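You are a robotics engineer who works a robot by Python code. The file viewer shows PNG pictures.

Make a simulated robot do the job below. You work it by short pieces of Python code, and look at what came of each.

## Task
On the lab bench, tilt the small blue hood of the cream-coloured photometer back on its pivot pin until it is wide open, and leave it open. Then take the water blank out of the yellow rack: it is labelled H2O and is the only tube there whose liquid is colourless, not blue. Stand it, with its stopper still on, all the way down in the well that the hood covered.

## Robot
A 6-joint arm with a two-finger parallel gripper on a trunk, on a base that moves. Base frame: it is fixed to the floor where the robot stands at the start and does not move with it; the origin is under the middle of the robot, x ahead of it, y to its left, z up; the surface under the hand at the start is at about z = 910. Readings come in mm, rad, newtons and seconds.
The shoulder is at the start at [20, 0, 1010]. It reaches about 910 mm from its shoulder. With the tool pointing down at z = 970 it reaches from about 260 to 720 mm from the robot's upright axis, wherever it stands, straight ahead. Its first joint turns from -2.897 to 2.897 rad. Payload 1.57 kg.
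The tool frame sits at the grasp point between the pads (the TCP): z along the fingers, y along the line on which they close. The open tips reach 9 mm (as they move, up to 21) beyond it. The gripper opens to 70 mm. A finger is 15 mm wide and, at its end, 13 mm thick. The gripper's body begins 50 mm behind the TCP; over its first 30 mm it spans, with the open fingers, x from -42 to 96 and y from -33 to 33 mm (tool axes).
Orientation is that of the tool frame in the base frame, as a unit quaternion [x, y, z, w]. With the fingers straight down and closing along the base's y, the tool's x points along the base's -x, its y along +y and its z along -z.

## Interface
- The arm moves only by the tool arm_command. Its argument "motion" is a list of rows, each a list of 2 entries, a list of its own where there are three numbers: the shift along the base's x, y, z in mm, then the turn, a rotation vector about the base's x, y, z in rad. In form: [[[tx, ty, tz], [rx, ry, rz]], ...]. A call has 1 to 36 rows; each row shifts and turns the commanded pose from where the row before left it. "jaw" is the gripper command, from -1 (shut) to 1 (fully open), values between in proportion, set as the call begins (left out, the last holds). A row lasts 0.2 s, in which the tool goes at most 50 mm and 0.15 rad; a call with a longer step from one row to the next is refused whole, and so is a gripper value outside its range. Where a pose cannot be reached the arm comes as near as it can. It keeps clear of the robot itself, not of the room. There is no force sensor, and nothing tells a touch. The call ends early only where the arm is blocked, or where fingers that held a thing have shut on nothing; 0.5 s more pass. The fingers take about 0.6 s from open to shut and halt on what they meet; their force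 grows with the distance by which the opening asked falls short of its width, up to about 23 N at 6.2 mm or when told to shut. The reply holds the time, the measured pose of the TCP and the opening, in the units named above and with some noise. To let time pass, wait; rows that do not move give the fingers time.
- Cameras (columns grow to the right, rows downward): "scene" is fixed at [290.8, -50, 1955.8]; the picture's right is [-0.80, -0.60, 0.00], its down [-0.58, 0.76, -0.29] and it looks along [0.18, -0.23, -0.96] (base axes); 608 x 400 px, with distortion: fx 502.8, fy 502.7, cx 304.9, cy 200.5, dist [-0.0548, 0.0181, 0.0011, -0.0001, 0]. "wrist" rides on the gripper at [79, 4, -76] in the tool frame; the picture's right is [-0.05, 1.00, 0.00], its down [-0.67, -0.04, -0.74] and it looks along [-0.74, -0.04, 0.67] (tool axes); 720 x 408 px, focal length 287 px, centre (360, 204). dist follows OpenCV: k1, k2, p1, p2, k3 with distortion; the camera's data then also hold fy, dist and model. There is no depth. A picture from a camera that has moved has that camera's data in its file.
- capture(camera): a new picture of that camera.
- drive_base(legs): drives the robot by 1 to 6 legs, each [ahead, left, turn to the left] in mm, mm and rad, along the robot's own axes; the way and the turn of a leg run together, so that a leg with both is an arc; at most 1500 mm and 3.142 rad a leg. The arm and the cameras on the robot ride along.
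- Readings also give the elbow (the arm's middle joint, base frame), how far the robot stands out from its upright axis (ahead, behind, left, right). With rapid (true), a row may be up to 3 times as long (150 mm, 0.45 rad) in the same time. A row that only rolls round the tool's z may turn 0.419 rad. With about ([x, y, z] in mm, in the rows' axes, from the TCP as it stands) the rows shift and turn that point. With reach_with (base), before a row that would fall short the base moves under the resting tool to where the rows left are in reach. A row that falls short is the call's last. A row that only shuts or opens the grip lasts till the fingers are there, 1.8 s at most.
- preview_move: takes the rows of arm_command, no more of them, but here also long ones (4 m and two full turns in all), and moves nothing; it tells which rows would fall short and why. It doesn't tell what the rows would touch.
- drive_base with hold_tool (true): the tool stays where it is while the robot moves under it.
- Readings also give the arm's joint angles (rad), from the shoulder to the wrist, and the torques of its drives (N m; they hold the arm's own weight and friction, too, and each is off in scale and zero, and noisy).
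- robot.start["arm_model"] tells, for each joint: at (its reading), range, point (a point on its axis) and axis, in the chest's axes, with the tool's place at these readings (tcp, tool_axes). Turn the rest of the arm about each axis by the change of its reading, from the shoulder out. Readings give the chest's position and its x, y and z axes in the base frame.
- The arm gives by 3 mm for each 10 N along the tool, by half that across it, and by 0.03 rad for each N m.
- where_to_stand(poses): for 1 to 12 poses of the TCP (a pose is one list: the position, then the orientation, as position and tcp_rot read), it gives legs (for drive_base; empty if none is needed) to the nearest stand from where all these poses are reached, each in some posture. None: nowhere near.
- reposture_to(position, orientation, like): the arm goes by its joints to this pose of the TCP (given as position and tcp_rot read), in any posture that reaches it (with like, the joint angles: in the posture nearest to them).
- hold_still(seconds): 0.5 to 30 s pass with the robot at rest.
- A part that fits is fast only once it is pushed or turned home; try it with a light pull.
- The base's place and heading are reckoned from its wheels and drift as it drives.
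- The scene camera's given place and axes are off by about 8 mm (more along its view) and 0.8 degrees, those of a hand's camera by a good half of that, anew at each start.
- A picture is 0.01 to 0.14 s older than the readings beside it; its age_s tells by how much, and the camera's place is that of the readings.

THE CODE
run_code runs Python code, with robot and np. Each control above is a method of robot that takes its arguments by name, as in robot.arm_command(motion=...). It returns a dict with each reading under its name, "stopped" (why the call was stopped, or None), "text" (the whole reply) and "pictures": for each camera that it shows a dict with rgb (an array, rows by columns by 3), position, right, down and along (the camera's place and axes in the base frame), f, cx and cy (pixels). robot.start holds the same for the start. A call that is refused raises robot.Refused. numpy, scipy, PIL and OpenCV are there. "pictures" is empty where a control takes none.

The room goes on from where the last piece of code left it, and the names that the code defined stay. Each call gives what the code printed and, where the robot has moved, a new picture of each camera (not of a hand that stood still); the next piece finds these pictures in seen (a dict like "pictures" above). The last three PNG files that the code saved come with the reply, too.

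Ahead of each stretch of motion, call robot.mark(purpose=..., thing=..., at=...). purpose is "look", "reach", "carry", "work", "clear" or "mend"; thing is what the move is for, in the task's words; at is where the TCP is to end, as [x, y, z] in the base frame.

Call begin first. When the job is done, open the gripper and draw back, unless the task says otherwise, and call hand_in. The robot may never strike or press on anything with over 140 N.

Request:
begin()

```text
The code runs in /workdir/runs/start0.
t: 0.0
position: [412.0, -84.3, 1257.2]
tcp_rot: [0.0, 1.0, 0.0, 0.0]
grip_width: 69.7
joint angles: [0.215, 0.03, 0.0, 1.428, 0.0, 1.684, -0.215]
joint torques: [-0.82, -13.12, 0.18, -8.65, 0.0, 0.0, -0.05]
elbow: [66.7, -9.5, 1371.7]
robot x, y, heading: [-3.7, 1.7, -0.003]
stands out: [458.0, 325.0, 301.0, 285.0]
chest position: [0.3, 1.0, 1008.3]
chest axes: [[1.0, 0.0, -0.0008], [0.0, 1.0, -0.0004], [0.0008, 0.0004, 1.0]]
at 0 s; pictures: scene, wrist
```

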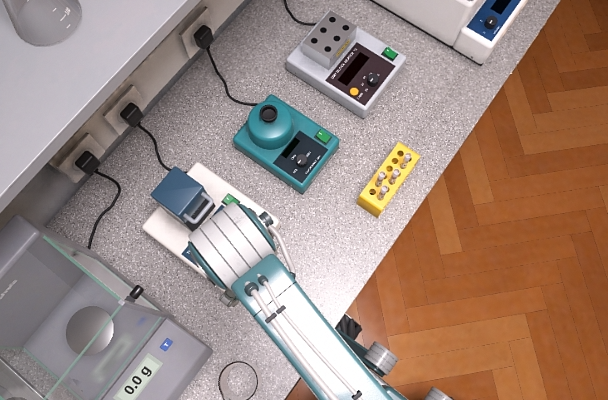

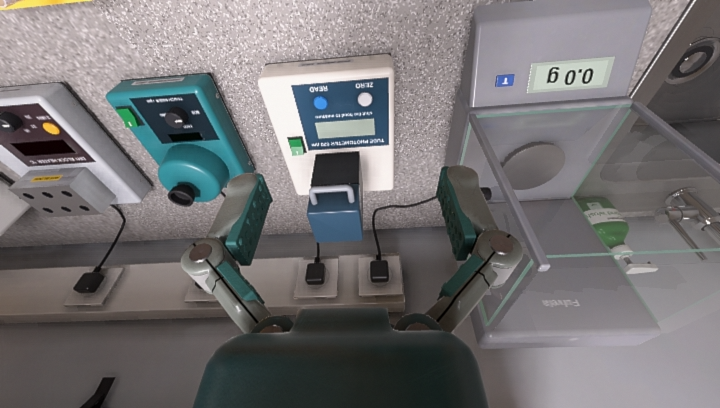

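```python
from PIL import Image
import cv2
s=robot.start
print(s.keys())
print(s['arm_model'])
for k,p in s['pictures'].items():
    print(k,{a:b for a,b in p.items() if a!='rgb'})
def crop(p,box,sc,name):
    im=Image.fromarray(p['rgb'] if isinstance(p,dict) else p).crop(box)
    im=im.resize((int(im.width*sc),int(im.height*sc)),Image.BICUBIC); im.save(name)
S0=s['pictures']['scene'];W0=s['pictures']['wrist']
crop(S0,(130,140,290,280),6,'a.png')
crop(S0,(340,130,440,230),9,'b.png')
crop(W0,(240,40,420,260),4.5,'c.png')
```

```text
dict_keys(['stopped', 'text', 't', 'position', 'tcp_rot', 'grip_width', 'joint angles', 'joint torques', 'elbow', 'robot x, y, heading', 'stands out', 'chest position', 'chest axes', 'pictures', 'arm_model'])
{'at': [0.21485, 0.0295, 0.0, 1.42768, 0.00035, 1.68372, -0.21415], 'range': [[-2.86234, 2.86234], [-1.46608, 2.05949], [0.0, 0.0], [0.03491, 2.56563], [-2.86234, 2.86234], [-2.00713, 2.00713], [-3.00197, 3.00197]], 'point': [[19.3, -0.4, -166.4], [19.1, -0.4, 1.1], [22.2, -1.2, 109.7], [66.4, -11.0, 362.1], [173.3, -34.4, 412.9], [409.5, -85.9, 440.7], [409.6, -85.9, 370.7]], 'axis': [[0.0008, 0.0004, -1.0], [0.2132, 0.977, 0.0006], [0.0, 0.0, 0.0], [0.2132, 0.977, 0.0006], [0.9706, -0.2119, 0.1142], [0.2132, 0.977, 0.001], [0.0017, 0.0007, -1.0]], 'slides': [False, False, False, False, False, False, False], 'tcp': [409.8, -85.8, 249.6], 'tool_axes': [[-1.0, 0.0008, -0.0017], [0.0008, 1.0, 0.0007], [0.0017, 0.0007, -1.0]]}
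scene {'position': array([ 290.8,  -50. , 1955.8]), 'right': array([-0.7965, -0.6047,  0.    ]), 'down': array([-0.5782,  0.7616, -0.2928]), 'along': array([ 0.177 , -0.2332, -0.9562]), 'f': 502.8, 'cx': 304.9, 'cy': 200.5, 'fy': 502.7, 'dist': array([-0.0548,  0.0181,  0.0011, -0.0001,  0.    ]), 'model': 'radial', 'age_s': 0.048}
wrist {'position': array([ 332. ,  -80.1, 1333.8]), 'right': array([ 5.510e-02,  9.984e-01, -9.000e-04]), 'down': array([ 0.6664, -0.0361,  0.7447]), 'along': array([ 0.7435, -0.0417, -0.6674]), 'f': 286.6, 'cx': 360.0, 'cy': 204.0, 'age_s': 0.043}
at 0 s; pictures: a.png, b.png, c.png
```

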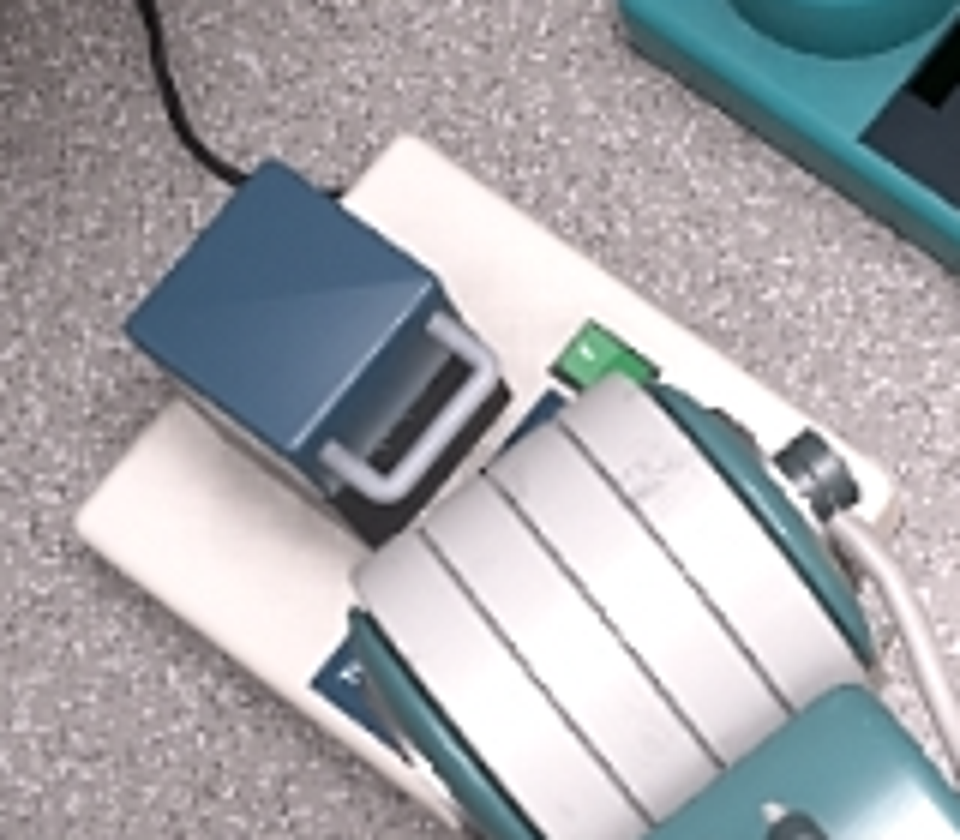

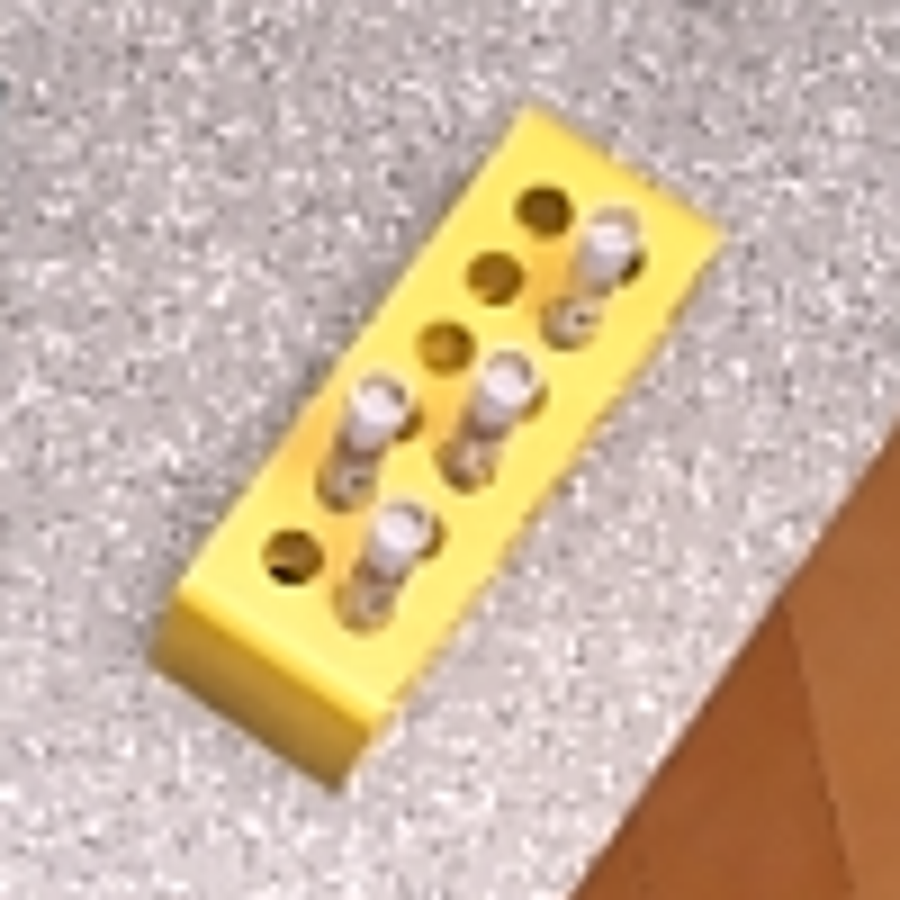

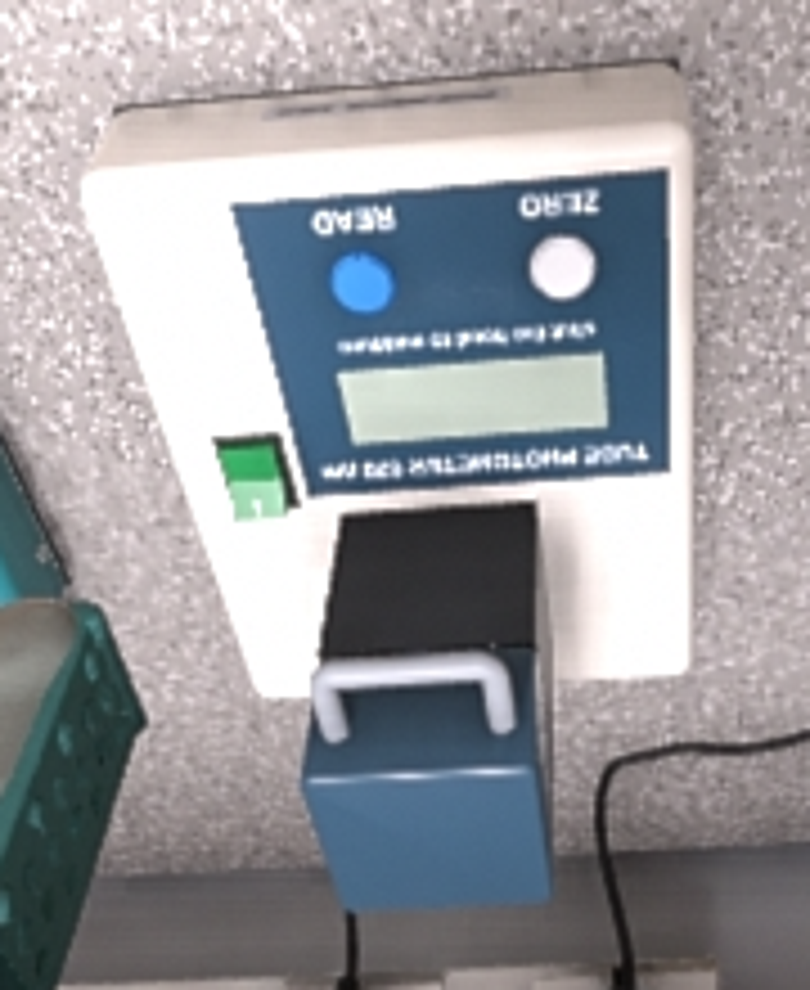

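```python
from scipy.spatial.transform import Rotation as R
np.set_printoptions(precision=1,suppress=True)
def ray(p,u,v):
    fy=p.get('fy',p['f'])
    if 'dist' in p:
        K=np.array([[p['f'],0,p['cx']],[0,fy,p['cy']],[0,0,1]])
        x,y=cv2.undistortPoints(np.array([[[u,v]]],float),K,np.array(p['dist']))[0,0]
    else: x,y=(u-p['cx'])/p['f'],(v-p['cy'])/fy
    d=x*np.array(p['right'])+y*np.array(p['down'])+np.array(p['along'])
    return np.array(p['position'],float),d/np.linalg.norm(d)
def proj(p,X):
    X=np.atleast_2d(X)-p['position']
    c=np.stack([X@p['right'],X@p['down'],X@p['along']],1)
    K=np.array([[p['f'],0,p['cx']],[0,p.get('fy',p['f']),p['cy']],[0,0,1]])
    return cv2.projectPoints(c,np.zeros(3),np.zeros(3),K,np.array(p.get('dist',np.zeros(5)),float))[0][:,0]
def tri(*rs):
    A=np.zeros((3,3));b=np.zeros(3)
    for o,d in rs:
        M=np.eye(3)-np.outer(d,d);A+=M;b+=M@o
    X=np.linalg.solve(A,b)
    return X,[round(float(np.linalg.norm(np.cross(X-o,d))),1) for o,d in rs]
def onz(r,z):
    o,d=r;return o+d*(z-o[2])/d[2]
sa=lambda u,v:ray(S0,130+u/6-.5,140+v/6-.5)
sb=lambda u,v:ray(S0,340+u/9-.5,130+v/9-.5)
wc=lambda u,v:ray(W0,240+u/4.5-.5,40+v/4.5-.5)
for n,a,c in [('top back -y',(272,156),(345,910)),('top back +y',(123,327),(552,902)),('top front +y',(290,450),(535,768)),('top front -y',(437,280),(303,778)),
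 ('handle -y root',(435,322),(338,738)),('handle +y root',(328,452),(503,728)),('handle -y corner',(490,368),(325,675)),('handle +y corner',(385,495),(493,663)),
 ('body back -y',(405,132),(257,697)),('body back +y',(72,522),(692,675)),('body front -y',(895,480),(82,180)),('tower base -y',(512,397),(342,515)),('tower base +y',(378,550),(537,503)),('switch',(590,352),(257,507))]:
    print(n,*tri(sa(*a),wc(*c)))
for z in (910,950,970,1010):
    print(z,[onz(sb(*q),z) for q in [(605,245),(505,385),(378,410),(402,532)]])
print([onz(sb(*q),910) for q in [(147,660),(338,795)]])
for z in (950,960,970):print(z,[onz(sb(*q),z) for q in [(180,590),(372,725),(725,232),(530,102)]])
```

```text
top back -y [ 683.8 -167.5 1090.2] [2.2, 2.2]
top back +y [ 682.4  -98.6 1090.9] [2.2, 2.2]
top front +y [ 617.  -100.5 1088.8] [2.3, 2.3]
top front -y [ 617.2 -168.4 1088.9] [1.8, 1.8]
handle -y root [ 613.3 -159.  1077.1] [2.2, 2.2]
handle +y root [ 611.8 -108.7 1077.3] [1.3, 1.3]
handle -y corner [ 592.  -159.1 1071.8] [1.7, 1.7]
handle +y corner [ 591.4 -109.8 1070.5] [1.0, 1.0]
body back -y [ 708.7 -220.7  965.5] [1.6, 1.6]
body back +y [704.6 -43.3 967.6] [2.8, 2.8]
body front -y [ 495.  -226.6  958.6] [2.2, 2.2]
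tower base -y [ 613.9 -168.6  970. ] [1.6, 1.6]
tower base +y [ 616.3 -100.   965.5] [2.0, 2.0]
switch [ 599.7 -194.8  981.3] [2.3, 2.3]
910 [array([ 364.7, -524.9,  910. ]), array([ 363.7, -478.9,  910. ]), array([ 385. , -454.5,  910. ]), array([ 362.4, -432. ,  910. ])]
950 [array([ 361.9, -506.7,  950. ]), array([ 361. , -462.5,  950. ]), array([ 381.4, -439. ,  950. ]), array([ 359.6, -417.4,  950. ])]
970 [array([ 360.5, -497.6,  970. ]), array([ 359.6, -454.3,  970. ]), array([ 379.6, -431.3,  970. ]), array([ 358.3, -410.1,  970. ])]
1010 [array([ 357.6, -479.5, 1010. ]), array([ 356.8, -437.9, 1010. ]), array([ 376. , -415.8, 1010. ]), array([ 355.5, -395.5, 1010. ])]
[array([ 393. , -367.8,  910. ]), array([ 336.9, -368. ,  910. ])]
950 [array([ 392.9, -374.2,  950. ]), array([ 338.5, -374.4,  950. ]), array([ 340.7, -527.1,  950. ]), array([ 397. , -526.7,  950. ])]
960 [array([ 391.9, -371. ,  960. ]), array([ 338. , -371.1,  960. ]), array([ 340.2, -522.3,  960. ]), array([ 396., -522.,  960.])]
970 [array([ 390.8, -367.7,  970. ]), array([ 337.5, -367.9,  970. ]), array([ 339.7, -517.6,  970. ]), array([ 394.9, -517.2,  970. ])]
at 0 s; pictures: none, as the robot has not moved
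```

```python
def onx(r,x):
    o,d=r;return o+d*(x-o[0])/d[0]
def ony(r,y):
    o,d=r;return o+d*(y-o[1])/d[1]
print('hood bottom',onx(wc(535,648),616),onx(wc(322,655),616))
print('bench back',onz(ray(W0,400,229),910),onz(ray(W0,280,234),910),onz(ray(S0,150,105),910))
print('plug',tri(ray(W0,379,270),ray(S0,86,160)),tri(ray(W0,316,272),ray(S0,131,113)),tri(ray(W0,88,282),ray(S0,204,36)))
for x in (780,800,820):print('bracket',onx(ray(W0,107,378),x))
for z in (1300,1350,1400,1450,1500):print(z,onz(ray(S0,0,197),z),onz(ray(S0,186,0),z),onz(ray(S0,0,211),z))
crop(S0,(0,0,304,260),4,'a.png')
Image.fromarray(W0['rgb'][::-1,::-1]).resize((1440,816),Image.BICUBIC).save('b.png')
```

```text
hood bottom [ 616.   -98.4 1039.5] [ 616.  -166.5 1038.9]
bench back [901.2 -13.6 910. ] [ 905.9 -313.3  910. ] [ 912.3 -272.4  910. ]
plug (array([ 849. ,  -74.7, 1049.4]), [3.9, 3.9]) (array([ 848.6, -202.2, 1049.8]), [4.2, 4.2]) (array([ 705.9, -409. , 1179.4]), [67.5, 67.5])
bracket [ 780.  -465.2 1246.4]
bracket [ 800.  -482.3 1242.5]
bracket [ 820.  -499.5 1238.6]
1300 [ 753.6   42.5 1300. ] [ 761.3 -360.  1300. ] [ 738.4   56.4 1300. ]
1350 [ 718.3   35.4 1350. ] [ 725.5 -336.4 1350. ] [ 704.3   48.3 1350. ]
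1400 [ 683.    28.4 1400. ] [ 689.6 -312.8 1400. ] [ 670.2   40.2 1400. ]
1450 [ 647.8   21.3 1450. ] [ 653.7 -289.1 1450. ] [ 636.    32.1 1450. ]
1500 [ 612.5   14.3 1500. ] [ 617.8 -265.5 1500. ] [ 601.9   23.9 1500. ]
at 0 s; pictures: a.png, b.png
```

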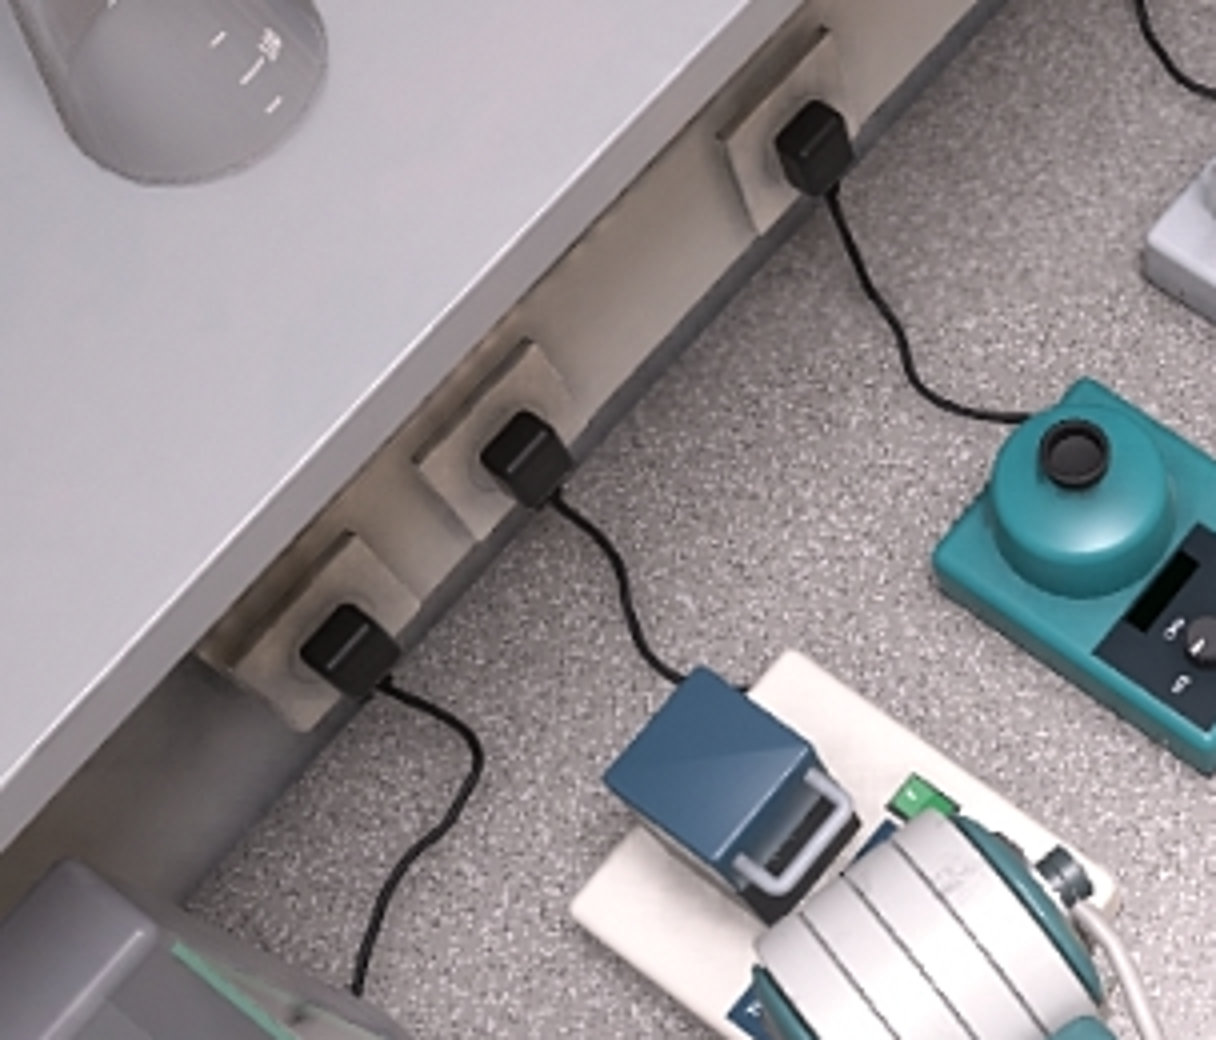

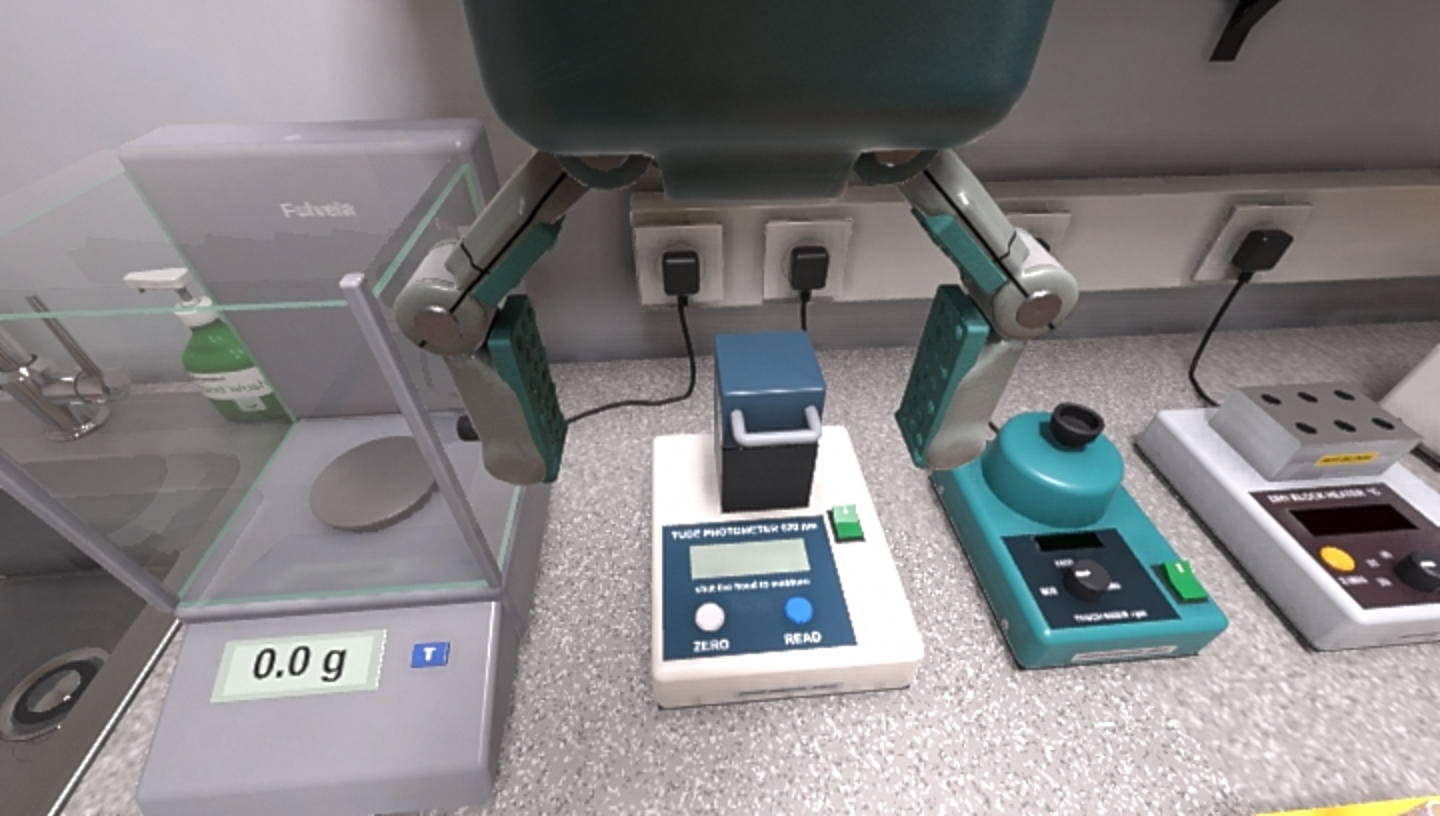

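```python
from scipy.spatial.transform import Slerp
from scipy.optimize import least_squares
from scipy.interpolate import CubicSpline
AM=s['arm_model']; CH=np.array(s['chest position'])
def fk(q):
    Rm=np.eye(3);t=np.zeros(3);pts=[]
    for i in range(7):
        a=np.array(AM['axis'][i]);p=np.array(AM['point'][i])
        pts.append(Rm@p+t+CH)
        if np.linalg.norm(a)<.5: continue
        Ri=R.from_rotvec(a/np.linalg.norm(a)*(q[i]-AM['at'][i])).as_matrix()
        t=Rm@(p-Ri@p)+t;Rm=Rm@Ri
    return Rm@np.array(AM['tcp'])+t+CH,R.from_matrix(Rm@np.array(AM['tool_axes']).T),pts
def ik(p,r,q0):
    def f(q):
        a,b,_=fk(q);return np.r_[a-p,300*(b*r.inv()).as_rotvec(),q[2],.01*(q-q0)]
    return least_squares(f,q0).x
YAW=np.radians(1.0)
def Rside(phi,yaw=None):
    yaw=YAW if yaw is None else yaw
    f=np.radians(phi);z=np.array([np.cos(f),0,-np.sin(f)]);x=np.array([0,1.,0])
    return R.from_rotvec([0,0,yaw])*R.from_matrix(np.c_[x,np.cross(z,x),z])
cmd={'p':np.array(s['position']),'r':R.from_quat(s['tcp_rot'])}
last=s
def rows_of(poses):
    p,r=cmd['p'],cmd['r'];out=[]
    for a,b in poses:
        out.append([(a-p).tolist(),(b*r.inv()).as_rotvec().tolist()]);p,r=a,b
    return out
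def ease(n):
    t=np.arange(1,n+1)/n;return .35*t+.65*(3*t**2-2*t**3)
def bez(P,u):
    P=[np.array(x,float) for x in P]
    while len(P)>1:P=[a*(1-u)+b*u for a,b in zip(P,P[1:])]
    return P[0]
def path(p,r,n,via=(),frm=None):
    p0,r0=frm or (cmd['p'],cmd['r'])
    sl=Slerp([0,1],R.concatenate([r0,r]))
    return [(bez([p0,*via,p],u),sl(min(u,1))) for u in ease(n)]
def check(poses,q=None,every=1):
    q=np.array(last['joint angles']) if q is None else q
    for i,(p,r) in enumerate(poses):
        q=ik(p,r,q)
        if i%every==0 or i==len(poses)-1: print(p,np.degrees(q),'wrist',fk(q)[2][5])
    return q
def go(poses,width=None,**k):
    global last
    if width is not None:k['jaw']=width/35-1
    last=robot.arm_command(motion=rows_of(poses),**k)
    cmd['p'],cmd['r']=poses[-1]
    print(last['text']); print('err',np.array(last['position'])-cmd['p'],np.degrees((R.from_quat(last['tcp_rot'])*cmd['r'].inv()).as_rotvec()))
    return last
bar=np.array([591,-134.5,1072.])
r1=Rside(33);p1=bar-r1.apply([0,0,65])
P=path(p1,r1,16,via=[p1+[-50,0,45]])
check(P);print(robot.preview_move(motion=rows_of(P))['text'])
print(max(np.linalg.norm(x[1]) for x in rows_of(P)))
```

```text
[ 416.3  -87.2 1251.1] [ 13.2   2.   -0.   82.5   1.5  94.5 -10.7] wrist [ 412.   -91.5 1442.1]
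[ 422.6  -91.4 1242.5] [14.5  2.1 -0.  84.   3.7 91.6 -8.6] wrist [ 411.6 -101.5 1433. ]
[ 430.3  -96.3 1231.8] [16.2  2.1  0.  85.8  6.5 87.8 -6. ] wrist [ 410.4 -113.3 1421.1]
[ 439.3 -101.8 1219.7] [18.   2.1  0.  88.2  9.8 83.2 -3.2] wrist [ 408.4 -125.8 1406.8]
[ 449.1 -107.5 1206.7] [19.7  2.   0.  90.8 13.4 77.9 -0.3] wrist [ 405.4 -138.  1390.2]
[ 459.4 -113.  1193.4] [21.3  2.   0.  93.9 17.4 72.1  2.6] wrist [ 401.4 -148.8 1371.9]
[ 469.9 -118.1 1180.1] [22.7  1.9  0.  97.1 21.7 65.8  5.3] wrist [ 396.8 -157.5 1352.2]
[ 480.4 -122.7 1167.4] [ 23.7   1.8  -0.  100.5  26.4  59.2   7.8] wrist [ 391.9 -163.5 1331.7]
[ 490.5 -126.5 1155.4] [ 24.4   1.8   0.  103.8  31.4  52.4   9.7] wrist [ 387.1 -166.5 1311.1]
[ 500.  -129.6 1144.5] [ 24.7   1.8  -0.  107.1  37.   45.7  11. ] wrist [ 382.9 -166.5 1291. ]
[ 508.8 -132.  1134.9] [ 24.5   1.9  -0.  110.   43.1  39.3  11.5] wrist [ 379.6 -164.  1272. ]
[ 516.7 -133.6 1126.6] [ 24.1   2.1   0.  112.7  49.9  33.3  10.8] wrist [ 377.4 -159.5 1254.7]
[ 523.5 -134.6 1119.6] [ 23.4   2.4  -0.  114.9  57.6  28.1   8.8] wrist [ 376.1 -153.8 1239.7]
[ 529.2 -135.2 1114.2] [ 22.6   2.8   0.  116.6  65.8  23.9   5.4] wrist [ 375.7 -147.8 1227.3]
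[ 533.6 -135.4 1110.1] [ 21.8   3.1  -0.  117.8  74.   20.7   1.2] wrist [ 375.9 -142.4 1217.9]
[ 536.5 -135.5 1107.4] [ 21.2   3.4   0.  118.6  80.9  18.7  -2.9] wrist [ 376.3 -138.3 1211.5]
every row is in reach
0.14739161381864918
at 0 s; pictures: scene, wrist
```

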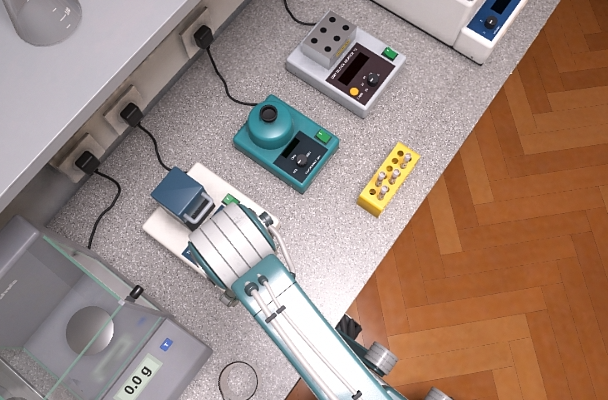

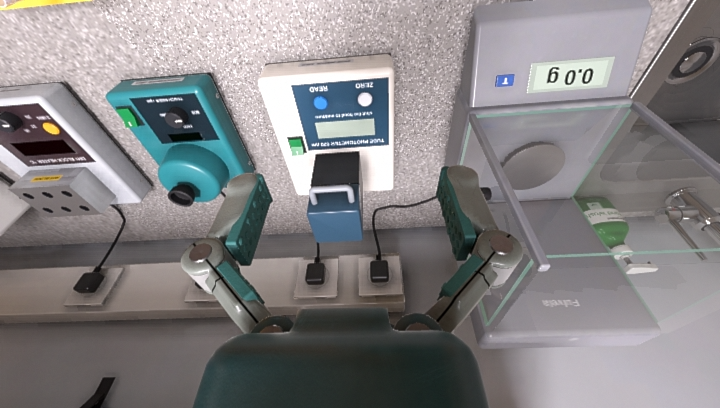

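```python
robot.mark(purpose='reach',thing='handle of the blue hood',at=p1.tolist())
go(P,width=20)
W1=last['pictures']['wrist'];S1=last['pictures']['scene']
Image.fromarray(W1['rgb']).resize((1440,816),Image.BICUBIC).save('a.png')
```

```text
t: 4.2
position: [534.8, -136.6, 1107.8]
tcp_rot: [0.617, 0.627, 0.339, 0.334]
grip_width: 19.9
joint angles: [0.375, 0.051, 0.0, 2.075, 1.396, 0.33, -0.04]
joint torques: [-0.53, -13.52, -0.29, -9.2, 0.31, 0.1, -0.05]
elbow: [70.2, -19.3, 1366.9]
joints allow a turn about the tool's z of: [2.967, -2.967]
robot x, y, heading: [-3.7, 1.7, -0.003]
stands out: [565.0, 325.0, 300.0, 285.0]
chest position: [0.3, 0.8, 1008.3]
chest axes: [[1.0, 0.0, -0.0008], [0.0, 1.0, -0.0003], [0.0008, 0.0003, 1.0]]
err [-1.7 -1.1  0.4] [-0.   0.2 -0.1]
Traceback (most recent call last):
  File "code5", line 4, in <module>
    W1=last['pictures']['wrist'];S1=last['pictures']['scene']
       ~~~~~~~~~~~~~~~~^^^^^^^^^
KeyError: 'wrist'
at 4 s; pictures: scene, wrist
```

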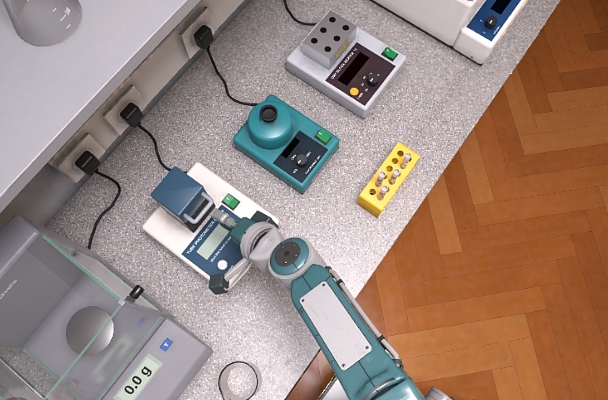

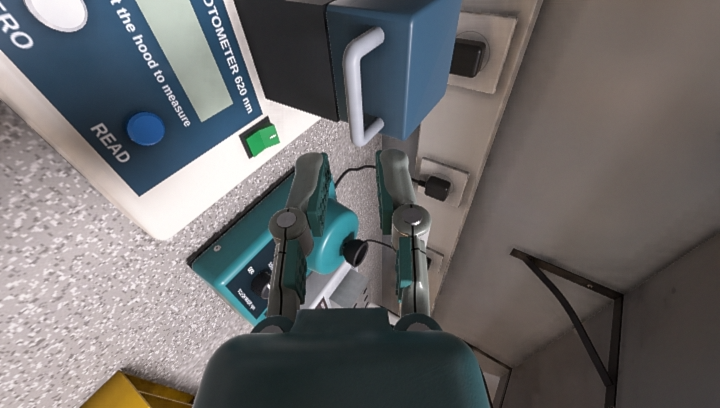

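```python
W1=seen['wrist'];S1=seen['scene'];L1=last
print({a:b for a,b in W1.items() if a!='rgb'})
crop(W1,(240,0,480,200),5,'a.png')
def avg(cam,n=6):
    ps=[robot.capture(camera=cam)['pictures'][cam] for _ in range(n)]
    o=dict(ps[0]);o['rgb']=np.mean([p['rgb'] for p in ps],0).round().astype(np.uint8)
    for k in('position','right','down','along'):o[k]=np.mean([p[k] for p in ps],0)
    return o
S1=avg('scene')
crop(S1,(130,140,290,280),6,'b.png')
b0=tri(ray(W1,513,252),ray(W0,108,378));print(b0)
print('shelf under',onx(ray(W1,623,295),b0[0][0]),ony(ray(W1,623,295),b0[0][1]),ony(ray(W1,614,400),b0[0][1]))
```

```text
{'position': array([ 471.4,  -58.1, 1153.8]), 'right': array([ 0.5, -0. ,  0.8]), 'down': array([-0.6, -0.7,  0.4]), 'along': array([ 0.6, -0.7, -0.4]), 'f': 286.6, 'cx': 360.0, 'cy': 204.0, 'age_s': 0.027}
(array([ 904.2, -570.8, 1221.7]), [0.7, 0.7])
shelf under [ 904.2 -562.8 1405.1] [ 911.  -570.8 1409.1] [ 720.1 -570.8 1404.6]
at 4 s; pictures: a.png, b.png
```

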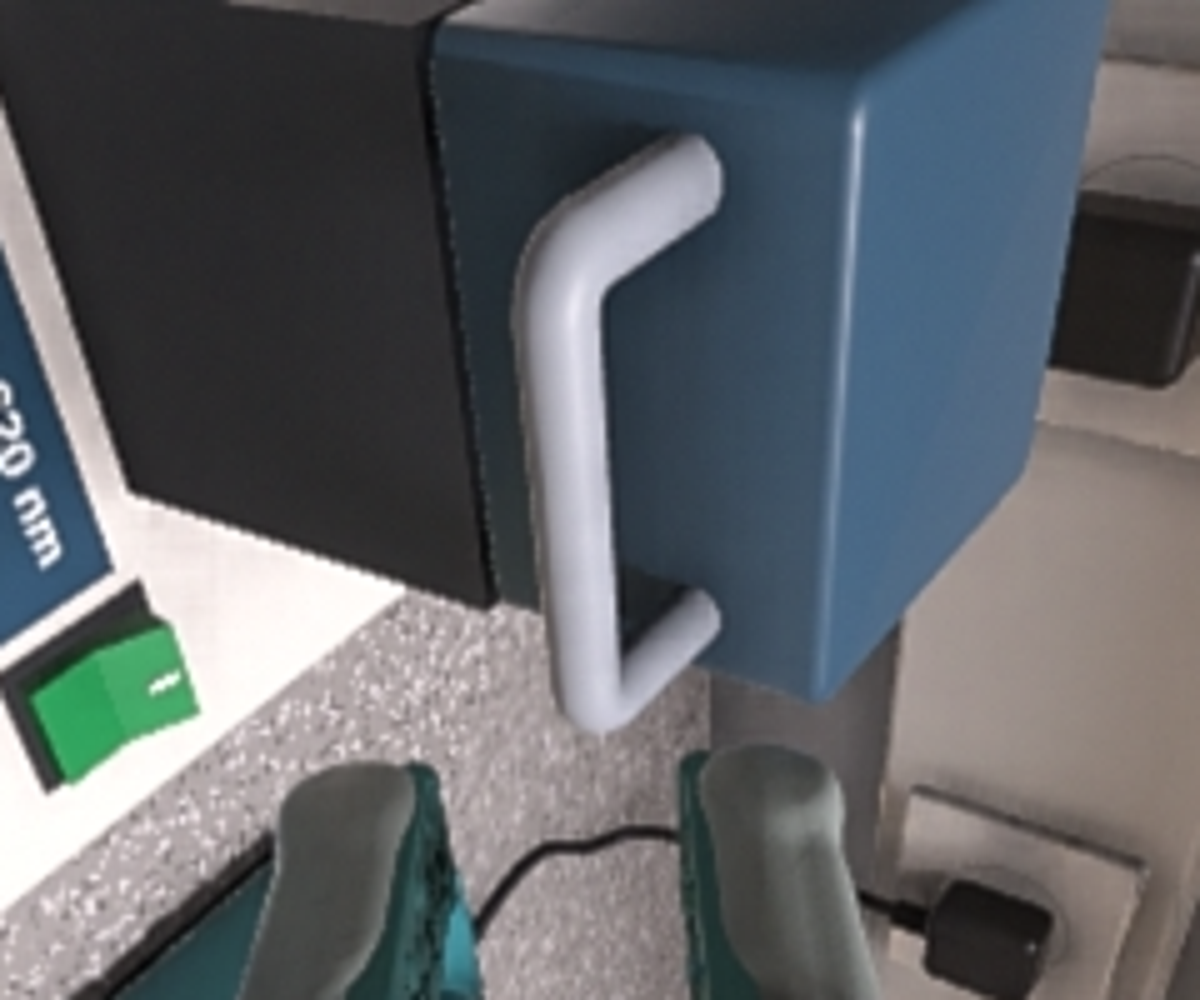

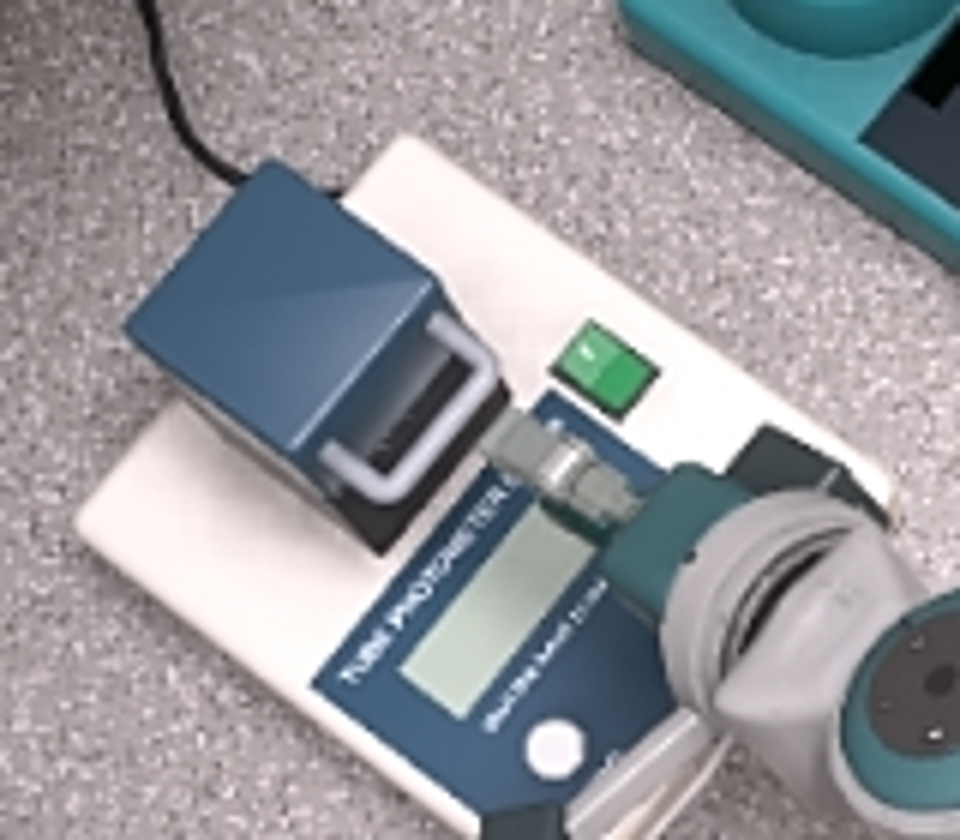

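```python
W1=avg('wrist')
def toolpose(L): return np.array(L['position']),R.from_quat(L['tcp_rot'])
for W,L in((W0,s),(W1,L1)):
    p,r=toolpose(L)
    print(r.inv().apply(W['position']-p),[np.round(r.inv().apply(W[k]),4).tolist() for k in('right','down','along')])
def overlay(p,pts,box,sc,name,lines=()):
    im=Image.fromarray(p['rgb']).crop(box);im=np.array(im.resize((int(im.width*sc),int(im.height*sc)),Image.BICUBIC))
    f=lambda X:tuple(int(round(v)) for v in (proj(p,X)[0]+.5-box[:2])*sc)
    for X in pts:cv2.circle(im,f(np.array(X,float)),3,(255,0,0),-1)
    for l in lines:
        for a,b in zip(l,l[1:]):cv2.line(im,f(np.array(a,float)),f(np.array(b,float)),(255,0,255),1)
    if name:Image.fromarray(im).save(name)
    return im
p,r=toolpose(s);overlay(W0,[p+r.apply([x,y*34.85,z]) for x in(-7.5,7.5) for y in(-1,1) for z in(9,)],(200,150,520,290),4.5,'a.png')
p,r=toolpose(L1);overlay(W1,[p+r.apply([x,y*10,z]) for x in(-7.5,7.5) for y in(-1,1) for z in(20.5,0)],(270,130,440,260),8,'b.png');
```

```text
[ 80.    4.2 -76.6] [[-0.0551, 0.9984, 0.0009], [-0.6664, -0.0361, -0.7447], [-0.7435, -0.0417, 0.6674]]
[ 79.5   4.5 -77.2] [[-0.052, 0.9986, -0.0031], [-0.6662, -0.0371, -0.7449], [-0.744, -0.0368, 0.6672]]
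at 4 s; pictures: a.png, b.png
```

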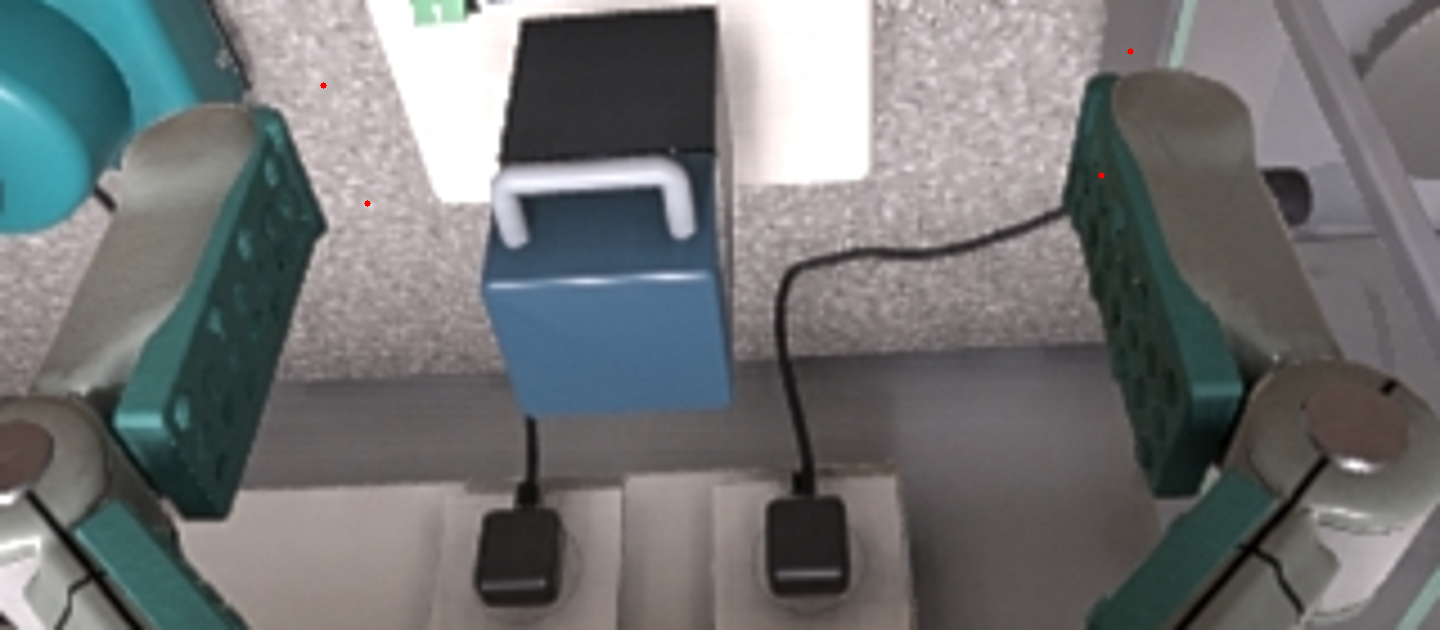

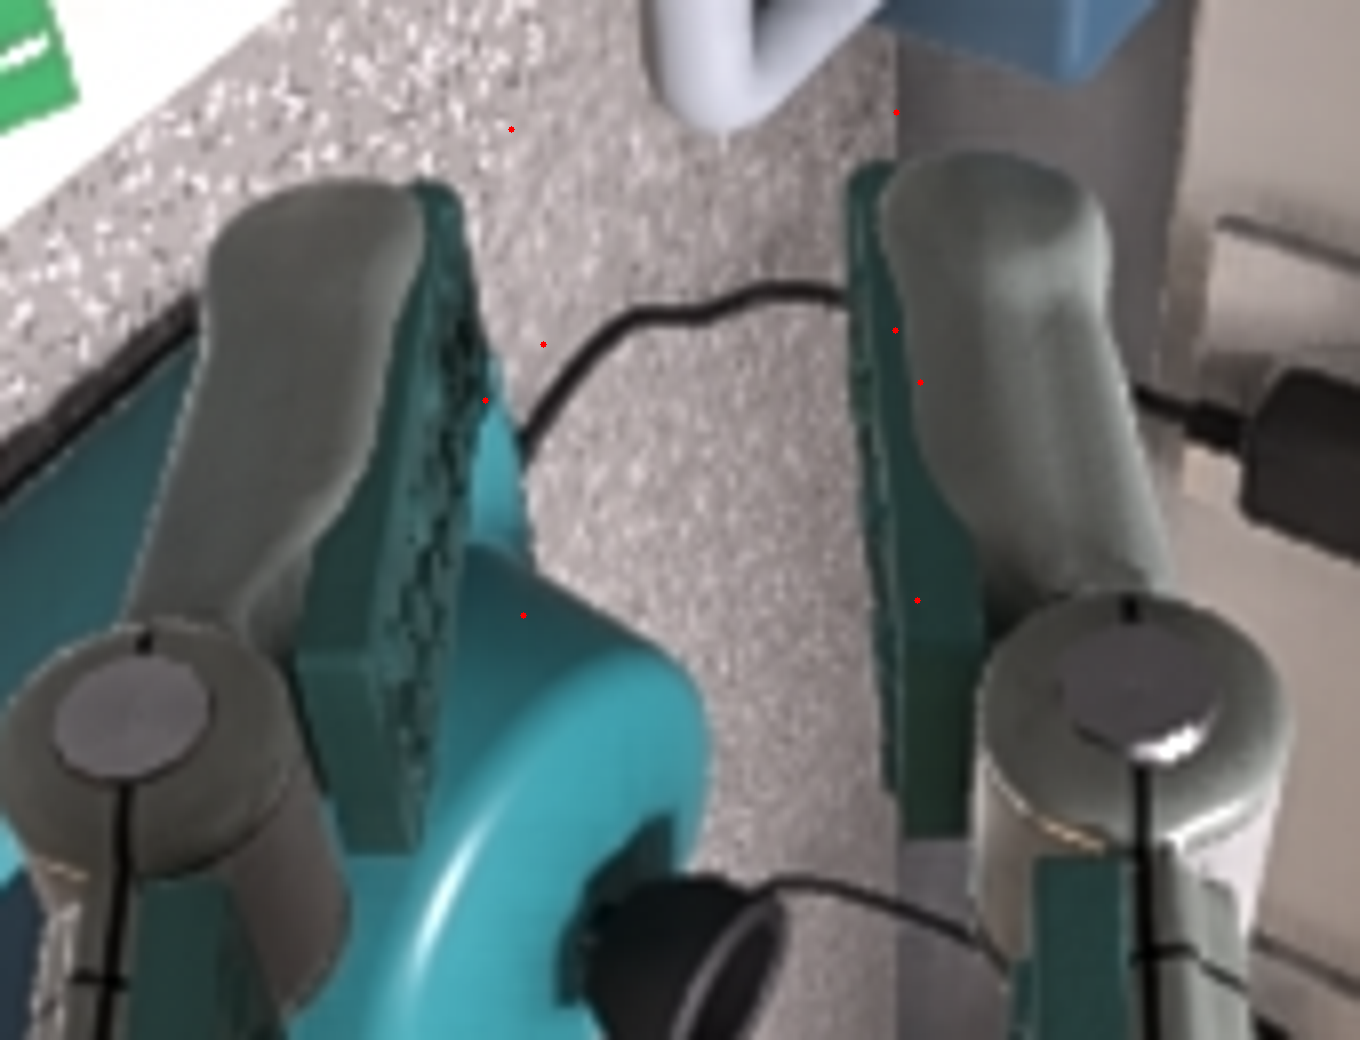

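```python
crop(W1,(0,0,300,260),4,'a.png')
crop(W0,(250,50,410,200),7,'b.png')
crop(S1,(170,180,270,290),9,'c.png')
```

```text
at 4 s; pictures: a.png, b.png, c.png
```

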